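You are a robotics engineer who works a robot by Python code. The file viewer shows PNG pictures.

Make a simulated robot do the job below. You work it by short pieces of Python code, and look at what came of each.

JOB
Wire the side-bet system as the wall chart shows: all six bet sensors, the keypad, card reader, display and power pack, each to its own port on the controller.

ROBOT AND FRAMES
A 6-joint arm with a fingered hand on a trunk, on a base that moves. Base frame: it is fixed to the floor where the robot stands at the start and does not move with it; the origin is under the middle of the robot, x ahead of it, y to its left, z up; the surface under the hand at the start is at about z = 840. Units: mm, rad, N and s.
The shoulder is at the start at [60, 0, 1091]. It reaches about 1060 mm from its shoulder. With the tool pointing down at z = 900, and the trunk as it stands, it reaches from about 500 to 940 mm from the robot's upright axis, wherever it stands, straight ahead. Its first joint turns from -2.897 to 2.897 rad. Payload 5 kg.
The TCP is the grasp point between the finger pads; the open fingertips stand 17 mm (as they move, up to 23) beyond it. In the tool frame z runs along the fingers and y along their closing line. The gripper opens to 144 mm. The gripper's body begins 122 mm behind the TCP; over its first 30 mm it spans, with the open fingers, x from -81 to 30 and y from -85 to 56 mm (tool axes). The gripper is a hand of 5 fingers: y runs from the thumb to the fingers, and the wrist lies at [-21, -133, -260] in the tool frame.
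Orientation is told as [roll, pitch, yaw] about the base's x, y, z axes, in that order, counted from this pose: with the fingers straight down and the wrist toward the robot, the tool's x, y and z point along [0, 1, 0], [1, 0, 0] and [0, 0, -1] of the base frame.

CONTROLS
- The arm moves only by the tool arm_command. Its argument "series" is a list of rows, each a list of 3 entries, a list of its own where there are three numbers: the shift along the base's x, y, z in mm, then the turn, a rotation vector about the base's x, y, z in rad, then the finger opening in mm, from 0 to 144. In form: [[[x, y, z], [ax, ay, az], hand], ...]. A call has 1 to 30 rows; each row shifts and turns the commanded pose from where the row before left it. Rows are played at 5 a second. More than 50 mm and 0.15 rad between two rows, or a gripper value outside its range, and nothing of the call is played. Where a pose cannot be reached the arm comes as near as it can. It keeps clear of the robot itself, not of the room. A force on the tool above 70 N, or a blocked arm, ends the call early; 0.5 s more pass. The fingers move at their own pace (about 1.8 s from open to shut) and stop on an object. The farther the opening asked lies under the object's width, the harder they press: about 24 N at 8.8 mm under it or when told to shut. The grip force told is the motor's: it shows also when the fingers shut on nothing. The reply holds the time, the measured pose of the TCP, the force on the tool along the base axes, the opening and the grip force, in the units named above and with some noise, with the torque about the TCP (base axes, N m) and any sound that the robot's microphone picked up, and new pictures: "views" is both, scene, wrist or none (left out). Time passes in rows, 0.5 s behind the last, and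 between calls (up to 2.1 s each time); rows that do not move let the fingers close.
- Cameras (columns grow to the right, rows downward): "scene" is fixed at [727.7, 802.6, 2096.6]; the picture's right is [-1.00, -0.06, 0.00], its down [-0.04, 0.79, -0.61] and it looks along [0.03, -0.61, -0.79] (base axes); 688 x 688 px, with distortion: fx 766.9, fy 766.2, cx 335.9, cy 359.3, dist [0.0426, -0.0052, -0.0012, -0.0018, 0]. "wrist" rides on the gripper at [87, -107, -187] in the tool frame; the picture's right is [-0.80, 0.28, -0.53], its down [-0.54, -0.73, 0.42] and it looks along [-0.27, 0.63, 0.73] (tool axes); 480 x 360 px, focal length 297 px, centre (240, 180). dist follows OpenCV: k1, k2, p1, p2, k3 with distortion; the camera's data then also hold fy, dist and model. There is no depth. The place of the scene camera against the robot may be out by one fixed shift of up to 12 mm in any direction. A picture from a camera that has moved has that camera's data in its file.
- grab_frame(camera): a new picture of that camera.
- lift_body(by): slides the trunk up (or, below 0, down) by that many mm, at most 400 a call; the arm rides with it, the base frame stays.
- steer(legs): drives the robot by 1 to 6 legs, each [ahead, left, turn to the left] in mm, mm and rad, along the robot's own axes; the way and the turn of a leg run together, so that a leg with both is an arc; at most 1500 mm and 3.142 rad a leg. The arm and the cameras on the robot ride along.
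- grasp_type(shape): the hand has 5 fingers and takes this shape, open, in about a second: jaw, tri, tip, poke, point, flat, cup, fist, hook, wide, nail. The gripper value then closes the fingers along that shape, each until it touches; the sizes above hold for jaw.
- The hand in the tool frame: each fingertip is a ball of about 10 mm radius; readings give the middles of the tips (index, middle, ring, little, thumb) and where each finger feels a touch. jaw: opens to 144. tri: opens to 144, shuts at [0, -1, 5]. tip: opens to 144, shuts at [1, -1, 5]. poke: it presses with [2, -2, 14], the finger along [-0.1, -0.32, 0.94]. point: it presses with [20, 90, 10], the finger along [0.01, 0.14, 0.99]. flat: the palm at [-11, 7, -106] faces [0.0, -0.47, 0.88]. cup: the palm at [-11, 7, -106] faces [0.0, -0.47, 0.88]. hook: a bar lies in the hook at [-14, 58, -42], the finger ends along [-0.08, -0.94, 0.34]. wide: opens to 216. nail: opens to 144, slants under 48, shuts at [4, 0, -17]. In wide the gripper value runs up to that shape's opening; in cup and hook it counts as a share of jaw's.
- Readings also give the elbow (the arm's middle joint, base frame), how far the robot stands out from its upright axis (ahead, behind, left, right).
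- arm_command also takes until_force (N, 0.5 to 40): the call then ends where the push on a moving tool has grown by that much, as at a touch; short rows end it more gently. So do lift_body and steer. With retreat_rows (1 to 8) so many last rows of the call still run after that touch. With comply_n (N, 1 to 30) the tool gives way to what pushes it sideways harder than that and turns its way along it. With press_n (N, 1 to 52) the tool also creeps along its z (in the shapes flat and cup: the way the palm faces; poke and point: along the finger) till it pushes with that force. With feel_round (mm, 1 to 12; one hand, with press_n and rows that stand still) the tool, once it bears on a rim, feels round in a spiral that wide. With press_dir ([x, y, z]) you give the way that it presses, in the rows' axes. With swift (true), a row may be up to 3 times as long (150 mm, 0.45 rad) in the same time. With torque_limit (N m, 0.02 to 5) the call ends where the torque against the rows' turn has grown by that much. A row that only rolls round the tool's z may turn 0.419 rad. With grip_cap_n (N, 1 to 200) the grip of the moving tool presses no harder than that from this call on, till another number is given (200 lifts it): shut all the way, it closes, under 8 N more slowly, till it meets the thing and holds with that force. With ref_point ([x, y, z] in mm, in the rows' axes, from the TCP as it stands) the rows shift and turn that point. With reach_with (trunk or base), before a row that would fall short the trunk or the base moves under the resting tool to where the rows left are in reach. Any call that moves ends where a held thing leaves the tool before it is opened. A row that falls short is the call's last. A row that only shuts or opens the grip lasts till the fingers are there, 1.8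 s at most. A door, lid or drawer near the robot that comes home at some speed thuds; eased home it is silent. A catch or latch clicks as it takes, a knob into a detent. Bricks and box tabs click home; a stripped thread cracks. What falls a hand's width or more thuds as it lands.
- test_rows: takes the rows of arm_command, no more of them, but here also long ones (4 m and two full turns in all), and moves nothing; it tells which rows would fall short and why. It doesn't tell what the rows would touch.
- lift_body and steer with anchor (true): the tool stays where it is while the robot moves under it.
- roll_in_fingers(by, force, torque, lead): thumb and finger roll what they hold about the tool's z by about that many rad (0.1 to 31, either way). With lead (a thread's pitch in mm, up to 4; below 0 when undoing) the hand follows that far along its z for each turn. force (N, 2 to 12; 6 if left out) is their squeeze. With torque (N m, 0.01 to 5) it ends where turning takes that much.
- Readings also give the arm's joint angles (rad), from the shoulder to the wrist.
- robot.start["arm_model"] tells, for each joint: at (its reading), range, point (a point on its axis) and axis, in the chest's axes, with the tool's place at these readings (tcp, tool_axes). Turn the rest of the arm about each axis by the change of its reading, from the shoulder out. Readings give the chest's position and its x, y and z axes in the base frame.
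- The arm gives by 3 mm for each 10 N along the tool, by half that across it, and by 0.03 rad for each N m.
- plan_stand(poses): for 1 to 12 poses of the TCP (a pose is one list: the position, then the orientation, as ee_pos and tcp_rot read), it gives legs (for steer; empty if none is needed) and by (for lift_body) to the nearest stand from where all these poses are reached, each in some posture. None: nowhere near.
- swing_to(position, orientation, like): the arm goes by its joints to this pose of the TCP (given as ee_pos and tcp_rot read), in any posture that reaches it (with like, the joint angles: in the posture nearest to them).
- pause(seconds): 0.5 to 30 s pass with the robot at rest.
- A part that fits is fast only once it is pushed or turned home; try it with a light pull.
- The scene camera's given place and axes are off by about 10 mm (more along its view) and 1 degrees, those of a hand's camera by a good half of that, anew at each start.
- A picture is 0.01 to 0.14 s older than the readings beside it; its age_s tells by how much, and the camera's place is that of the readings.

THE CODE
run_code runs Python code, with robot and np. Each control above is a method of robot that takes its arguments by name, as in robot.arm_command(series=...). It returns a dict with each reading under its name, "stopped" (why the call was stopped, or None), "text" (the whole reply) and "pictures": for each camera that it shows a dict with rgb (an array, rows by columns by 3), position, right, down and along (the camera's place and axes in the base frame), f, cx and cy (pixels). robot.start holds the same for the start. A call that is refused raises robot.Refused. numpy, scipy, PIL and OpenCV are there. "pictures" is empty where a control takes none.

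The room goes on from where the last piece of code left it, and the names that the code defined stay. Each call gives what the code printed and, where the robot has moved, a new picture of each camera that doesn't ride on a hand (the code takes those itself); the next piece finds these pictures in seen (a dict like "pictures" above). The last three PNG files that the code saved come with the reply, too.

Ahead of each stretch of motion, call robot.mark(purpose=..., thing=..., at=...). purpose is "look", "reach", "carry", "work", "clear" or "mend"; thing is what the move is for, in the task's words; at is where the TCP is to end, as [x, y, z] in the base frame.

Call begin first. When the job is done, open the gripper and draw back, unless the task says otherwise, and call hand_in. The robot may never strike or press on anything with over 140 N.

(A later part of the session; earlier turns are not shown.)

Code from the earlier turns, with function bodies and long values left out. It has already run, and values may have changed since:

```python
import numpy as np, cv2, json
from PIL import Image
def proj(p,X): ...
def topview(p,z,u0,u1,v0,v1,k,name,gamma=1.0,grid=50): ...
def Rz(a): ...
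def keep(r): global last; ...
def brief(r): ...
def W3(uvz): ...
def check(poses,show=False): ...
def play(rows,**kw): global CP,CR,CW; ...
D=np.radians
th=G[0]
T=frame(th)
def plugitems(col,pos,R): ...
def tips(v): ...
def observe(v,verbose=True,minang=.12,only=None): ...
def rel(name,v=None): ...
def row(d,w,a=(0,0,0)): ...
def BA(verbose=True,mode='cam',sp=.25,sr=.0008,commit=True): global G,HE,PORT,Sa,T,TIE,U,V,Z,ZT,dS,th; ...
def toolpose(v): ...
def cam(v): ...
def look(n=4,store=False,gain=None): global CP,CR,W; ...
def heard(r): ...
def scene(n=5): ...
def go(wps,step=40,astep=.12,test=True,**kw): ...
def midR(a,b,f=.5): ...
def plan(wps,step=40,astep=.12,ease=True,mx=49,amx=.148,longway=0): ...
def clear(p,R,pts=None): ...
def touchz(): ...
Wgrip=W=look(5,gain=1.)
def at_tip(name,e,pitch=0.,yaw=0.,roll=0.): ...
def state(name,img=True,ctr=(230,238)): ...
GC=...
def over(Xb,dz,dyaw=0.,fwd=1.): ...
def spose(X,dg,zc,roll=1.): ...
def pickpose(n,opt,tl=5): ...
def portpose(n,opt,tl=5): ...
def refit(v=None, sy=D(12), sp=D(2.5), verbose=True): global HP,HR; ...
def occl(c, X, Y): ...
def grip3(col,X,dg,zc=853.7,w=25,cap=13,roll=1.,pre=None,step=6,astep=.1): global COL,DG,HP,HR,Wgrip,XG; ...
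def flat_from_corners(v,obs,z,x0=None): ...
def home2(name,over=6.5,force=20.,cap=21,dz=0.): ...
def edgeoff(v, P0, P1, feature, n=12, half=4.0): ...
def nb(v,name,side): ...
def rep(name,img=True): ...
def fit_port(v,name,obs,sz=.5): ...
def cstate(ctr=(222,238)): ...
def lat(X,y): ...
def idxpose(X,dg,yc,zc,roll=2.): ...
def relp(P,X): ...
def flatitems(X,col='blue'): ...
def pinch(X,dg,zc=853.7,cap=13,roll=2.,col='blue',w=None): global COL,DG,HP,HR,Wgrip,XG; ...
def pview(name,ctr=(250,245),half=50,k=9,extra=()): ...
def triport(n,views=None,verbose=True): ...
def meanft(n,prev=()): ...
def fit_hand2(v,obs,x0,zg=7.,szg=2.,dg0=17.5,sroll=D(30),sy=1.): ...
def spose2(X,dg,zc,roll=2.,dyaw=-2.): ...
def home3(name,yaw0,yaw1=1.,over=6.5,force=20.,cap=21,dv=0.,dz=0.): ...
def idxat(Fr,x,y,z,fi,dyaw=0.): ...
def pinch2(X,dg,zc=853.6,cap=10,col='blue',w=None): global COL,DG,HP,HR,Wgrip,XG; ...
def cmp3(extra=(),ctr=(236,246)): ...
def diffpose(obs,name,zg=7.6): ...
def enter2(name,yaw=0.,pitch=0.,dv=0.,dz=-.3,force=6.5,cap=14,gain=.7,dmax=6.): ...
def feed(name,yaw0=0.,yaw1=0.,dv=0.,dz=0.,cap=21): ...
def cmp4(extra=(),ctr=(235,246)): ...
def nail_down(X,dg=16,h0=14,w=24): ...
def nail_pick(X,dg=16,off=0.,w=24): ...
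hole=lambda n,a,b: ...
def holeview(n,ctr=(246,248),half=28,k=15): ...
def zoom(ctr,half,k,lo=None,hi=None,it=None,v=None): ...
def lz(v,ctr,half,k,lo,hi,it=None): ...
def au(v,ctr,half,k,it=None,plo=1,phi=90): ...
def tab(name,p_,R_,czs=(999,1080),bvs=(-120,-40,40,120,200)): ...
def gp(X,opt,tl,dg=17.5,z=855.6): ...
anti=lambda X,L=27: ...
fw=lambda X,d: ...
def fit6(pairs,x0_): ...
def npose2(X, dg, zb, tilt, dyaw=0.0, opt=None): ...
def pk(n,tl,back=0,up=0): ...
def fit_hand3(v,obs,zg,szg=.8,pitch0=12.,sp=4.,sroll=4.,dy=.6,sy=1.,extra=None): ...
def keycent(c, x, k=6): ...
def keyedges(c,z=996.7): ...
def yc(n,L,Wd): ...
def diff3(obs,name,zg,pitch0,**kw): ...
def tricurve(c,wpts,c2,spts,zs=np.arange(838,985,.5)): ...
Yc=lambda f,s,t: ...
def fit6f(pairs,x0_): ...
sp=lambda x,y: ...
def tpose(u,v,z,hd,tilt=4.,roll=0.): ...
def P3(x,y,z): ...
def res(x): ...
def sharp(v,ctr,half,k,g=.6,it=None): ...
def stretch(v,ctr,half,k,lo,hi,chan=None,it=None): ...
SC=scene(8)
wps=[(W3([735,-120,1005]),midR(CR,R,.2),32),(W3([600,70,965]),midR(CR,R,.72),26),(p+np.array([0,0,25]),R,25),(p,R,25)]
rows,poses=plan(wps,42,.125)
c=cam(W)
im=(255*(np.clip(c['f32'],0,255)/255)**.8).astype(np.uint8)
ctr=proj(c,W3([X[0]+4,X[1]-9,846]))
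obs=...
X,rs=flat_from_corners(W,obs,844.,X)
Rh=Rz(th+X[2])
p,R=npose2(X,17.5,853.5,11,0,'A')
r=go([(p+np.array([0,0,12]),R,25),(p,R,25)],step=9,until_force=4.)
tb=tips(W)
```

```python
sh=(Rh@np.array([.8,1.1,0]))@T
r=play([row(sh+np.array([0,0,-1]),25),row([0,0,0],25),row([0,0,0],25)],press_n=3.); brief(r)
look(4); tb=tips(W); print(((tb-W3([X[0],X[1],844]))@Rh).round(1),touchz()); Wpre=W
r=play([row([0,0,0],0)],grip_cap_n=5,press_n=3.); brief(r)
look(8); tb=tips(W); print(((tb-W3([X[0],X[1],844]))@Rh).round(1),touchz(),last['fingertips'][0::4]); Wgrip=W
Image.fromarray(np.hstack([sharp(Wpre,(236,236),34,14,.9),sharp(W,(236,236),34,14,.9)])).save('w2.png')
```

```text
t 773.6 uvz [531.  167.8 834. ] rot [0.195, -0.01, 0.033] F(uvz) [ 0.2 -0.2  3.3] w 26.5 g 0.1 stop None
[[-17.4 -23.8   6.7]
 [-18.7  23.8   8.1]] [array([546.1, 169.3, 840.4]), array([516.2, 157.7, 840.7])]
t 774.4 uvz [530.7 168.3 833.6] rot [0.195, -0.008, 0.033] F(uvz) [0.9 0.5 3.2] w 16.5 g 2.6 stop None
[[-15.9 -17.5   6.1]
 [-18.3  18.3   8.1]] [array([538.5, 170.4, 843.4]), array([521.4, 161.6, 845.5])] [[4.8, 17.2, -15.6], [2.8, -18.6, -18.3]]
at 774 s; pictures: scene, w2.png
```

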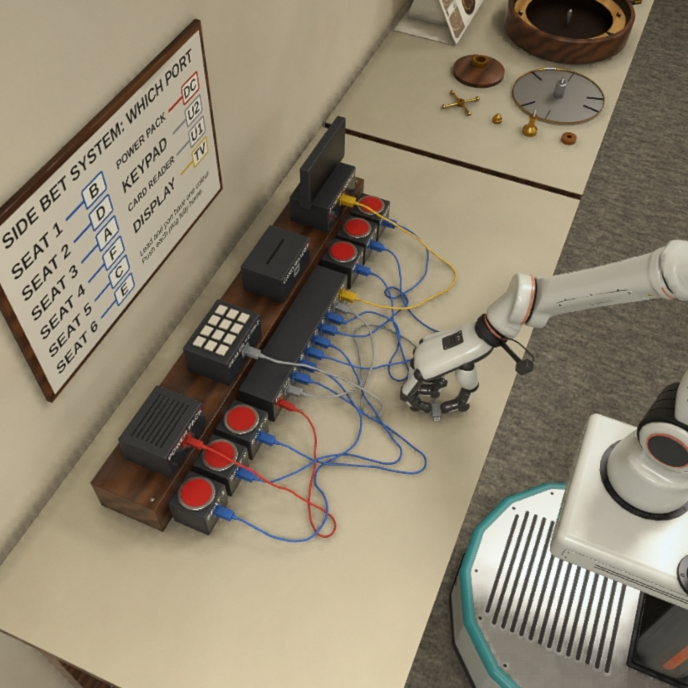

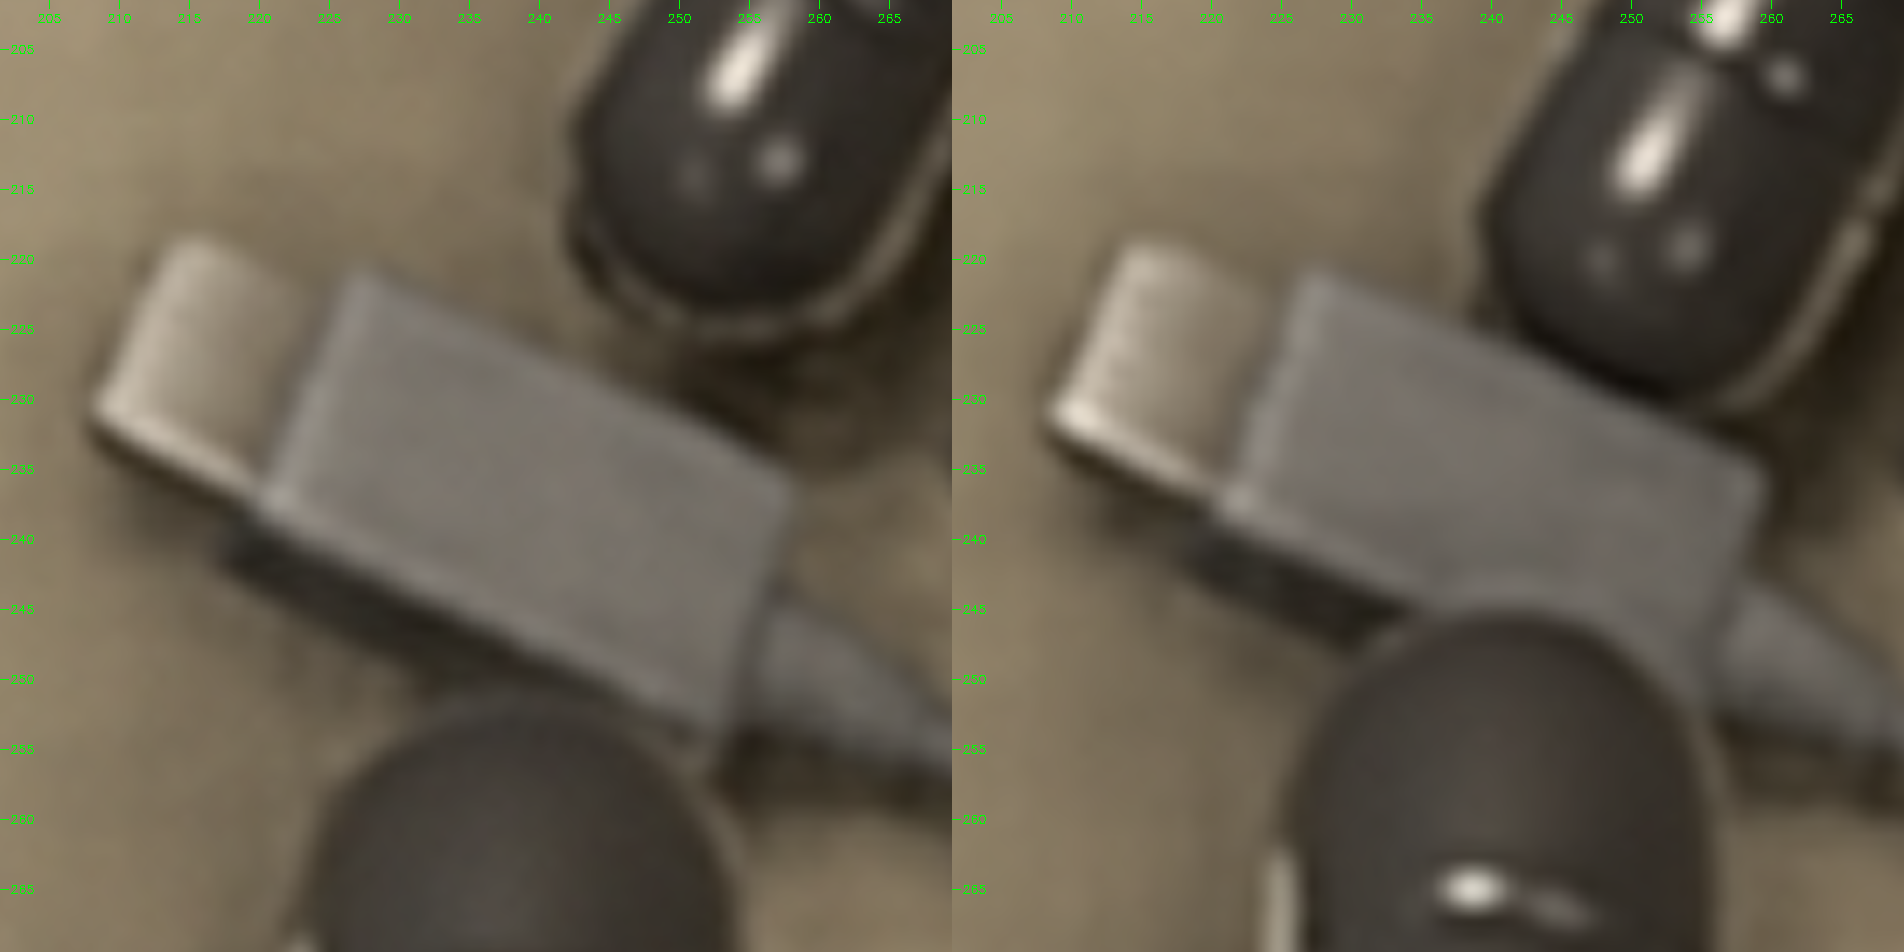

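```python
obs=[(GC['FF'],(226.8,220.2)),(GC['NF'],(220.2,238.3)),(GC['FR'],(260,234.8)),(GC['tF'],(213.8,218.4)),(GC['tN'],(208,231.8))]
Xg,rs=flat_from_corners(W,obs,844.5,X); print(Xg[:2],np.degrees(Xg[2]),rs.round(1))
p,R=toolpose(W); HP=R.T@(W3([Xg[0],Xg[1],844.5])-p); HR=R.T@Rz(th+Xg[2]); HP0,HR0=HP.copy(),HR.copy(); print(HP)
r=play([row([0,0,0],0)]*4,grip_cap_n=7,press_n=3.); brief(r)
look(8); tb=tips(W); print(((tb-W3([X[0],X[1],844]))@Rh).round(1),touchz(),last['fingertips'][0::4],last['touch']); Wgrip2=W
Image.fromarray(np.hstack([sharp(Wgrip,(236,236),34,14,.9),sharp(W,(236,236),34,14,.9)])).save('w2.png')
```

```text
[521.836 183.807] 114.5042528045866 [ 0.1  0.2  0.7  0.1 -0.7  0.2 -0.5 -0.3  0.3 -0.2]
[19.802 -0.98  -7.073]
t 775.6 uvz [530.8 166.5 831.7] rot [0.199, -0.007, 0.032] F(uvz) [-1.3 -0.   2.3] w 13.4 g 6.7 stop None
[[-16.9 -15.    4.8]
 [-18.4  19.4   7.6]] [array([535.9, 171. , 849.2]), array([520.7, 162.1, 847.3])] [[4.6, 15.0, -15.6], [3.6, -19.4, -18.8]] [[4.9, 7.5, -16.0], None, None, None, [2.0, -9.9, -14.7]]
at 776 s; pictures: scene, w2.png
```

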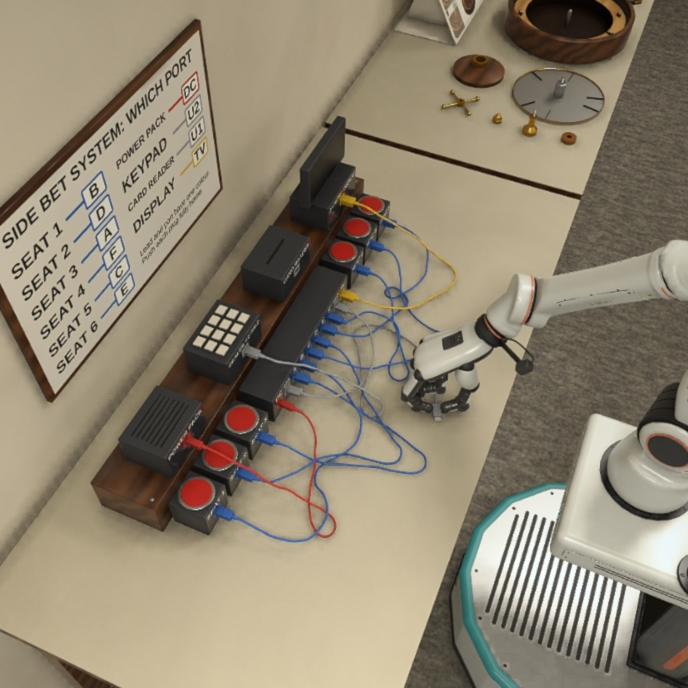

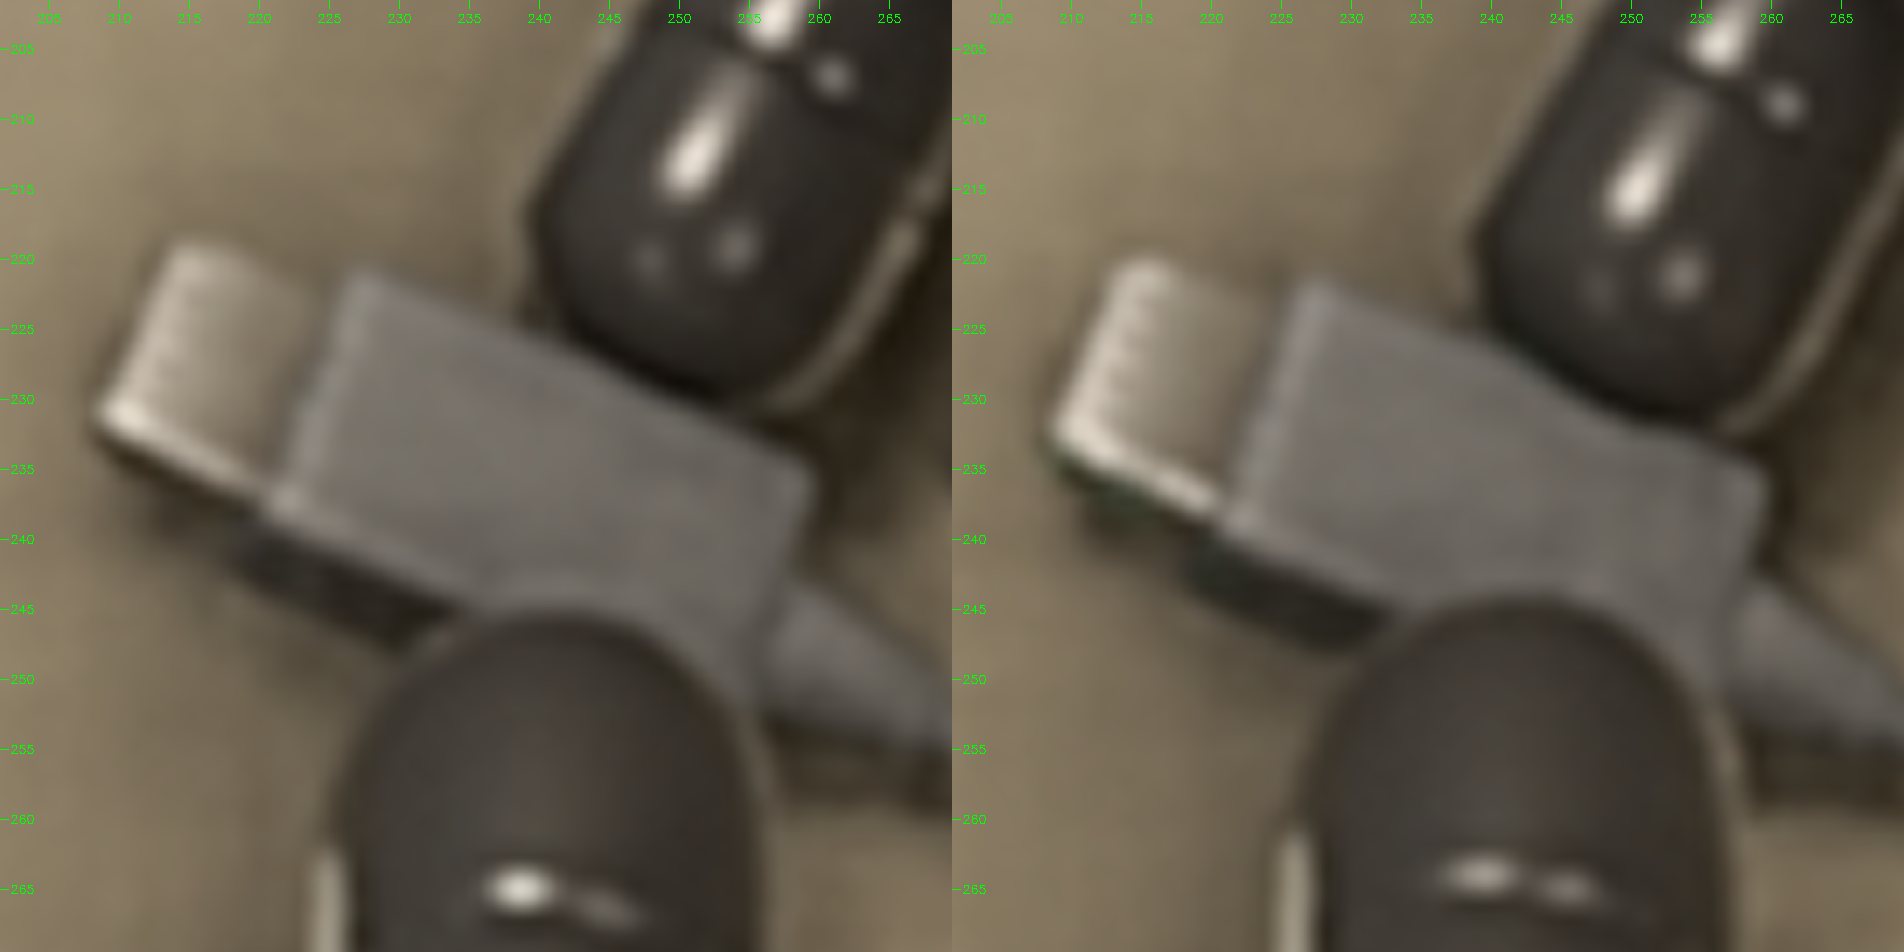

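```python
robot.mark(purpose='carry',thing='card reader lead plug (grey) to the CARD READER port',at=at_tip('CR',[9,0,0])[0].tolist())
r=play([row([0,0,4],0),row([0,0,8],0),row([0,0,8],0),row([2,-2,10],0),row([3,-3,10],0)],grip_cap_n=10); brief(r)
look(10); print(last['fingertips'][0::4],last['touch']); Wl=W
Image.fromarray(np.hstack([sharp(Wgrip2,(236,236),34,14,.9),sharp(W,(236,236),34,14,.9)])).save('w2.png')
```

```text
t 777.1 uvz [535.2 161.  871.7] rot [0.199, -0.007, 0.032] F(uvz) [-0.   0.4 -0.7] w 10.8 g 4.3 stop None
[[3.9, 15.2, -16.4], [3.2, -19.4, -17.3]] [[4.3, 7.2, -14.3], None, None, None, [3.5, -9.6, -15.2]]
at 777 s; pictures: scene, w2.png
```

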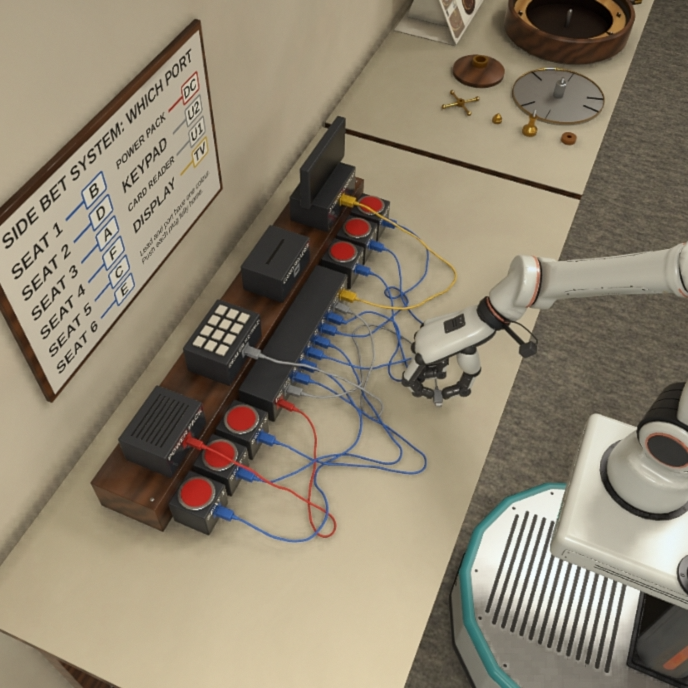

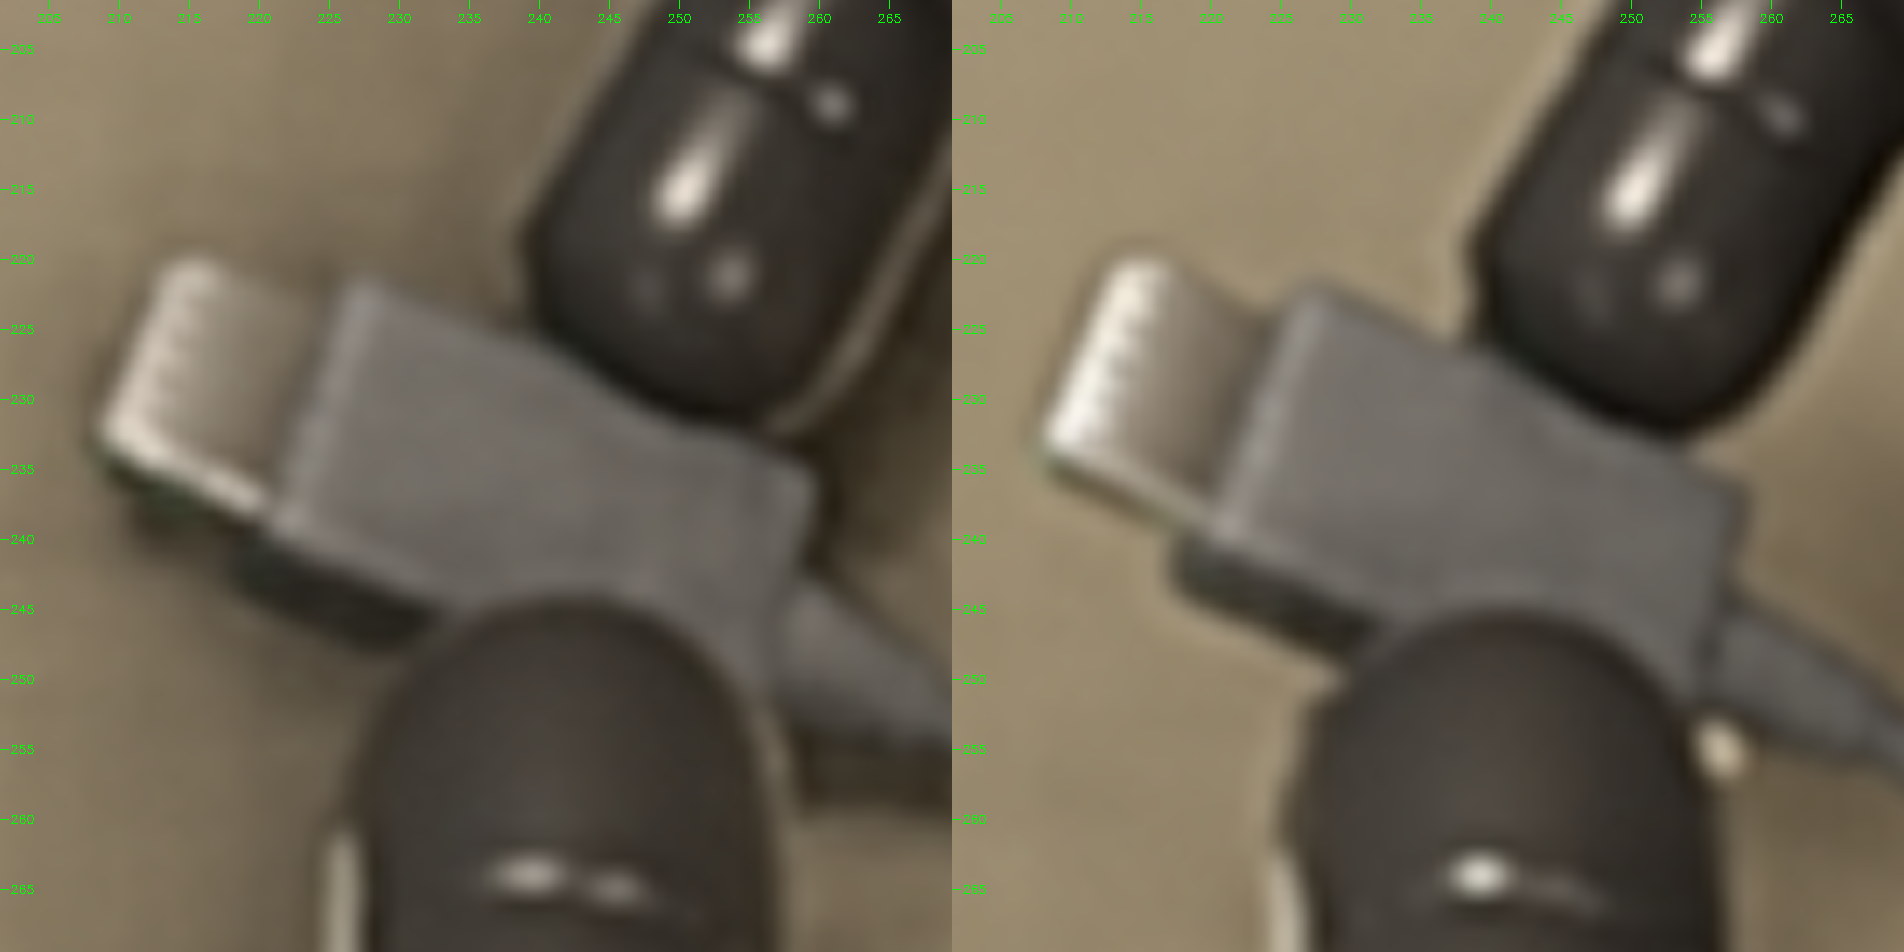

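```python
obs=[(GC['FF'],(226.9,221.4)),(GC['NF'],(219.8,240.1)),(GC['FR'],(258.9,236.1)),(GC['tF'],(213.5,219.7)),(GC['tN'],(208,233.3)),(GC['NFb'],(216.7,243.8))]
HP,HR=fit_hand3(W,obs,6.3,szg=.7,pitch0=11.,sp=2.5,sroll=3.,dy=.6,sy=.6)
PORT['CR']=W3([879.2,44.2,958.7])
pa,Ra=at_tip('CR',[-110,0,4],yaw=0); look(2,gain=1.)
wps=[(W3([565,135,915]),midR(CR,Ra,.25),0),(W3([650,70,952]),midR(CR,Ra,.75),0),(pa,Ra,0)]
rows,poses=plan(wps,28,.11); print(len(rows),check(poses))
r=go(wps,step=28,astep=.11,grip_cap_n=20)
look(8,store=True); print(last['fingertips'][0::4],last['touch']); observe(W); Wa=W
p,R=toolpose(W); it=plugitems('grey',p+R@HP,R@HR); c=cam(W)
im=(255*(np.clip(c['f32'],0,255)/255)**.8).astype(np.uint8)
Image.fromarray(cv2.resize(im,None,fx=3,fy=3,interpolation=cv2.INTER_CUBIC)).save('w.png')
Image.fromarray(np.hstack([sharp(W,(236,236),34,14,.7),sharp(W,(236,236),34,14,.7,it)])).save('w2.png')
SC=scene(4); topview(SC,846,380,960,-420,480,1.6,'top.png');
triport('CR',[W]);
```

```text
HP [19.8 -2.1 -7.2] yaw,pitch,roll [ 2.4 11.  -1.4] +- [0.9 1.6 1.9] [0.3 0.4 0.7] tip [29.6 -2.5 -5.3] res [-0.5  0.5  1.1  0.2  0.6  0.5 -1.1 -0.8 -0.5 -0.3  0.4 -0.   0.1  0.3 -0.  -0.5]
20 (np.float64(9.314073319126099e-05), np.float64(0.31207838558131323), array([-0.062,  0.341,  0.   ,  1.603, -1.088,  1.4  ,  1.606]))
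t 782.5 uvz [739.7  44.  951.4] rot [0.182, 0.032, -1.964] F(uvz) [0.  0.4 0.2] w 10.3 g 9.2 stop None
[[3.9, 15.2, -16.4], [4.8, -18.0, -18.1]] [[3.9, 7.6, -14.1], None, None, None, [3.9, -9.8, -15.5]]
b4 [ 0.4  0.7 25.4] 0.02 | b5 [ 0.7  0.9 25.3] 0.04 | b6 [ 0.8 -0.5 45.8] 0.00 | CR [0.3 0.9 1.2] 0.14 X
at 783 s; pictures: scene, w.png, w2.png, top.png
```

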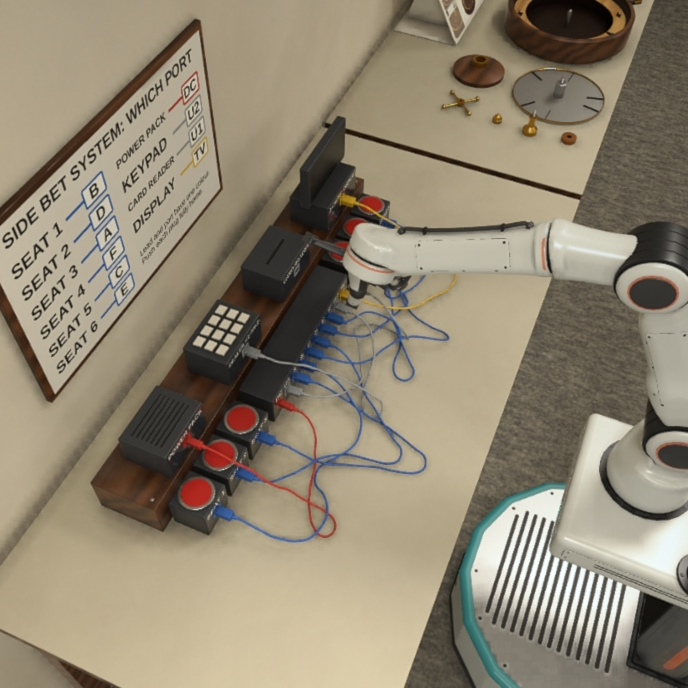

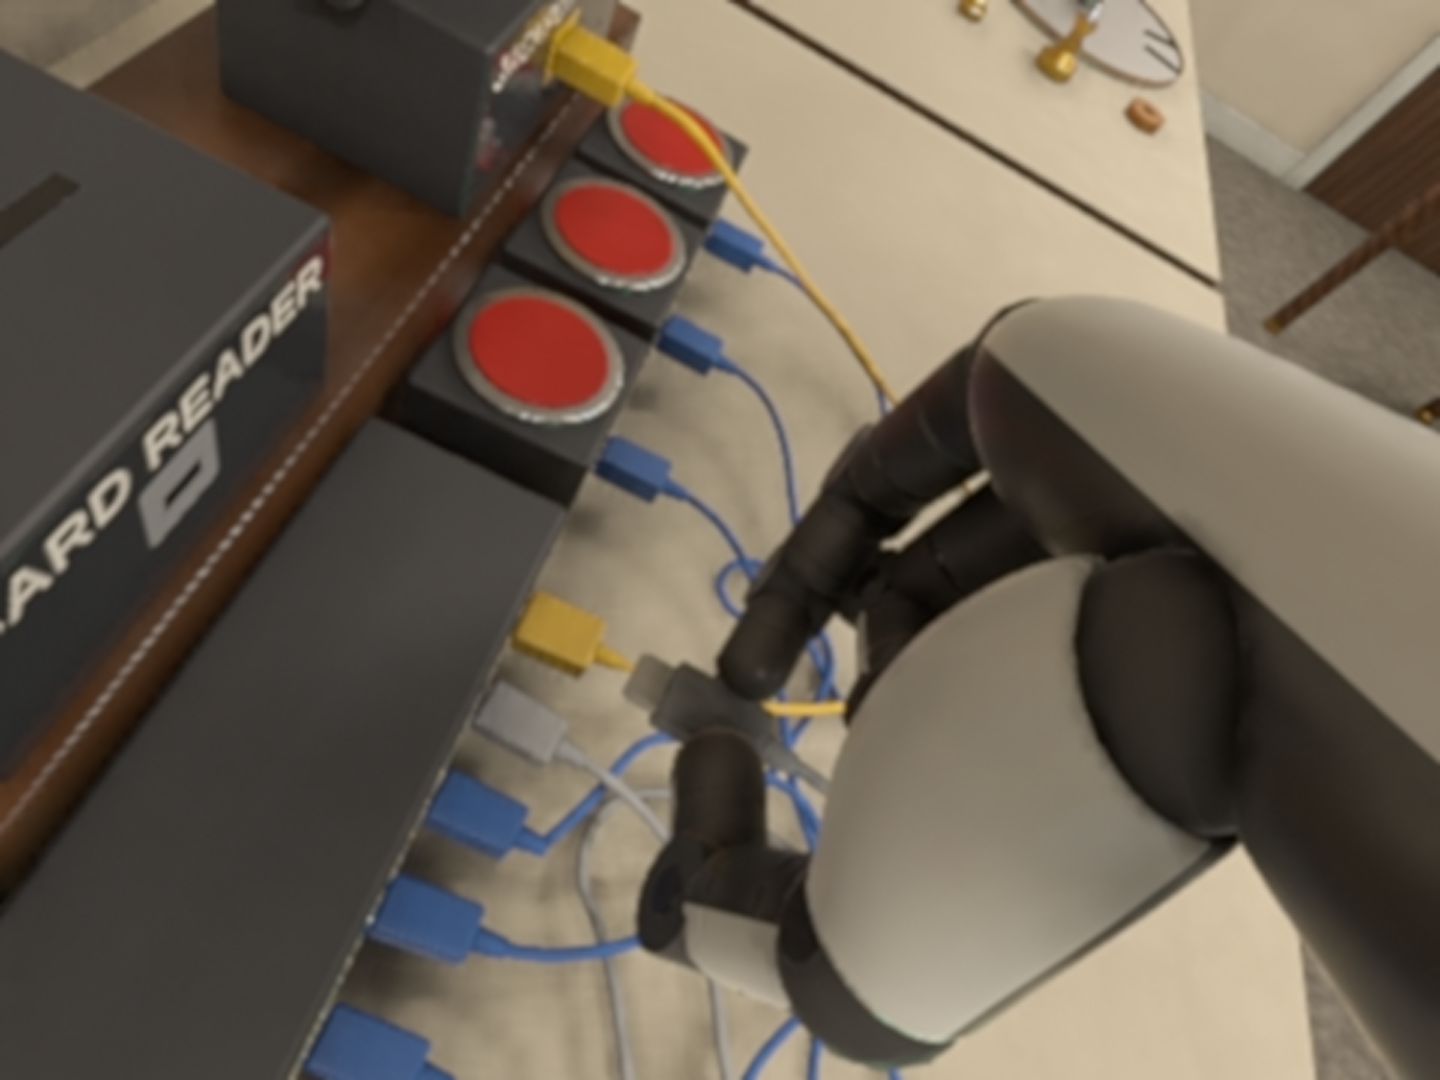

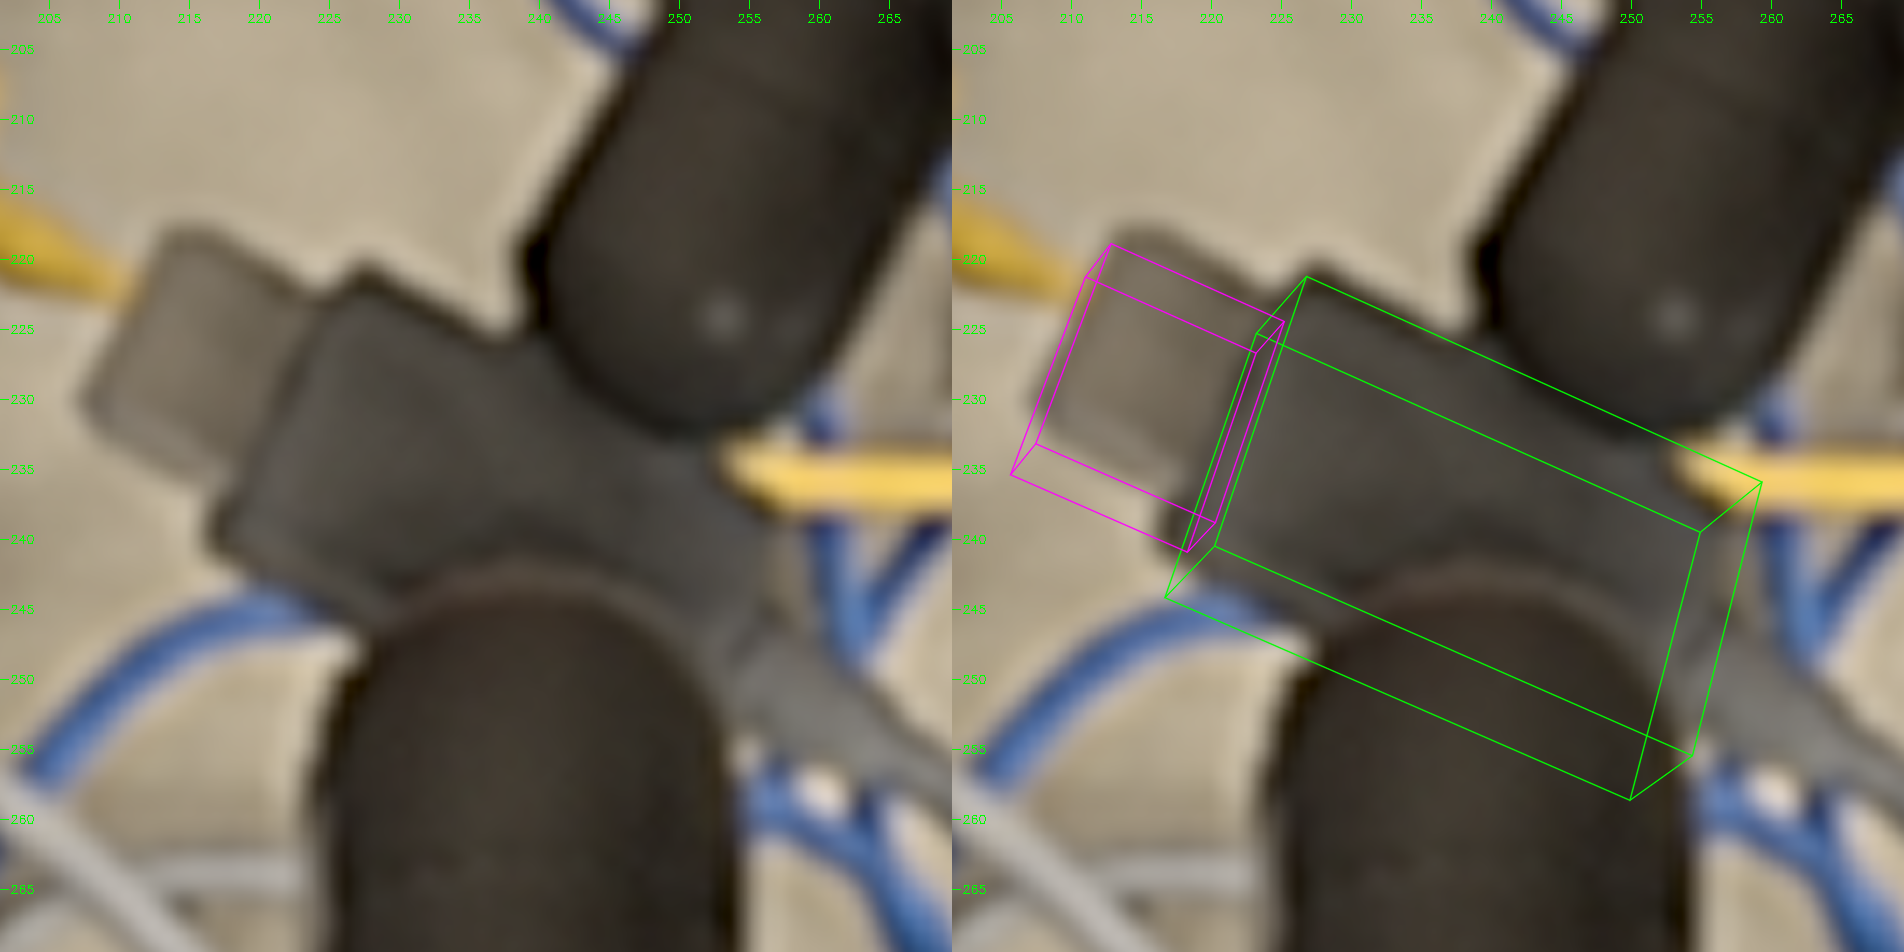

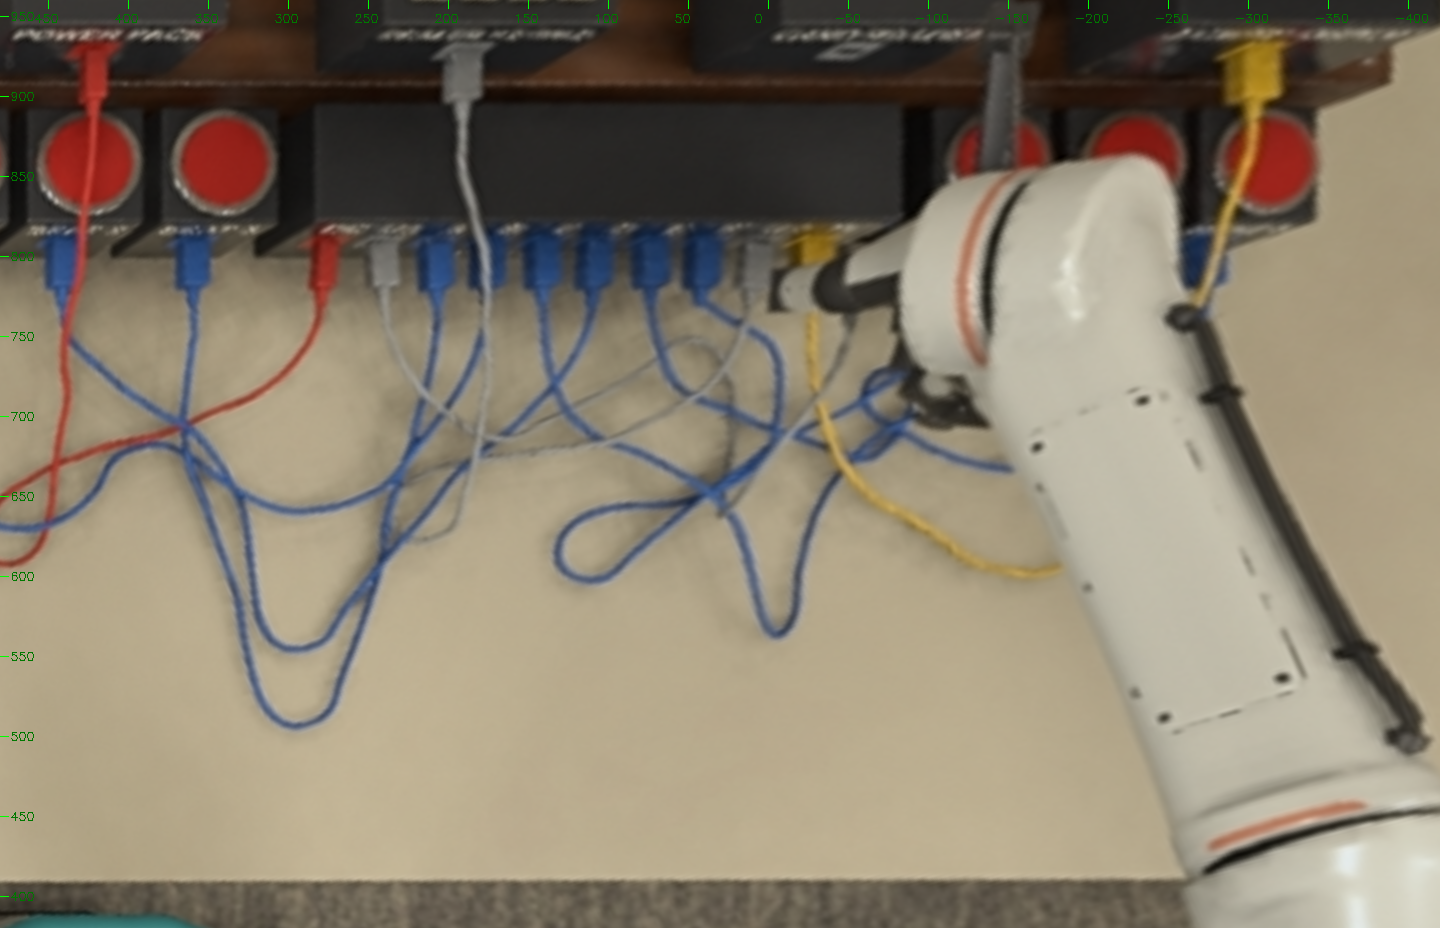

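```python
Image.fromarray(stretch(W,(236,236),34,14,0,130)).save('w3.png')
obs=[(GC['FF'],(227.4,220.)),(GC['tF'],(213.8,217.0)),(GC['tNb'],(206.5,232.)),(GC['NFb'],(215.5,241.2)),(GC['FR'],(257.6,237.3))]
HP1,HR1=HP.copy(),HR.copy()
HP,HR=fit_hand3(W,obs,6.3,szg=.7,pitch0=10.,sp=4,sroll=3.,dy=.4,sy=.6)
look(2,gain=1.)
pb,Rb=at_tip('CR',[-22,0,0],yaw=0); print(clear(*at_tip('CR',[10,0,0])))
r=go([(pb,Rb,0)],step=20,grip_cap_n=26,until_force=5.)
look(12,store=True); print(last['fingertips'][0::4],last['touch']); rel('CR',W); Wb=W
p,R=toolpose(W); it=plugitems('grey',p+R@HP,R@HR)
Image.fromarray(np.hstack([stretch(W,(236,236),34,14,0,110),stretch(W,(236,236),34,14,0,110,it=it)])).save('w2.png')
SC=scene(4); topview(SC,846,380,960,-420,480,1.6,'top.png');
```

```text
HP [20.9 -1.6 -8.6] yaw,pitch,roll [-0.   5.8  0.6] +- [1.3 2.3 2.6] [0.4 0.5 0.9] tip [30.9 -1.6 -7.6] res [-0.3 -0.   0.1 -0.8 -1.  -0.1  0.9  0.5  0.8 -0.3 -1.   1.  -1.1  0.2]
(np.float64(8.3), 'CR', 6)
t 786.4 uvz [827.8  43.4 948.2] rot [0.103, -0.012, -1.932] F(uvz) [ 0.3  0.6 -0.4] w 11.0 g 11.3 stop None
[[3.9, 15.2, -16.4], [3.5, -19.0, -18.4]] [[2.9, 7.0, -15.4], None, None, None, [2.5, -9.4, -15.0]]
tip-port uvz [-21.03   0.47   0.06] roll,pitch,yaw [-0.   -0.14 -0.25]
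at 786 s; pictures: scene, w3.png, w2.png, top.png
```

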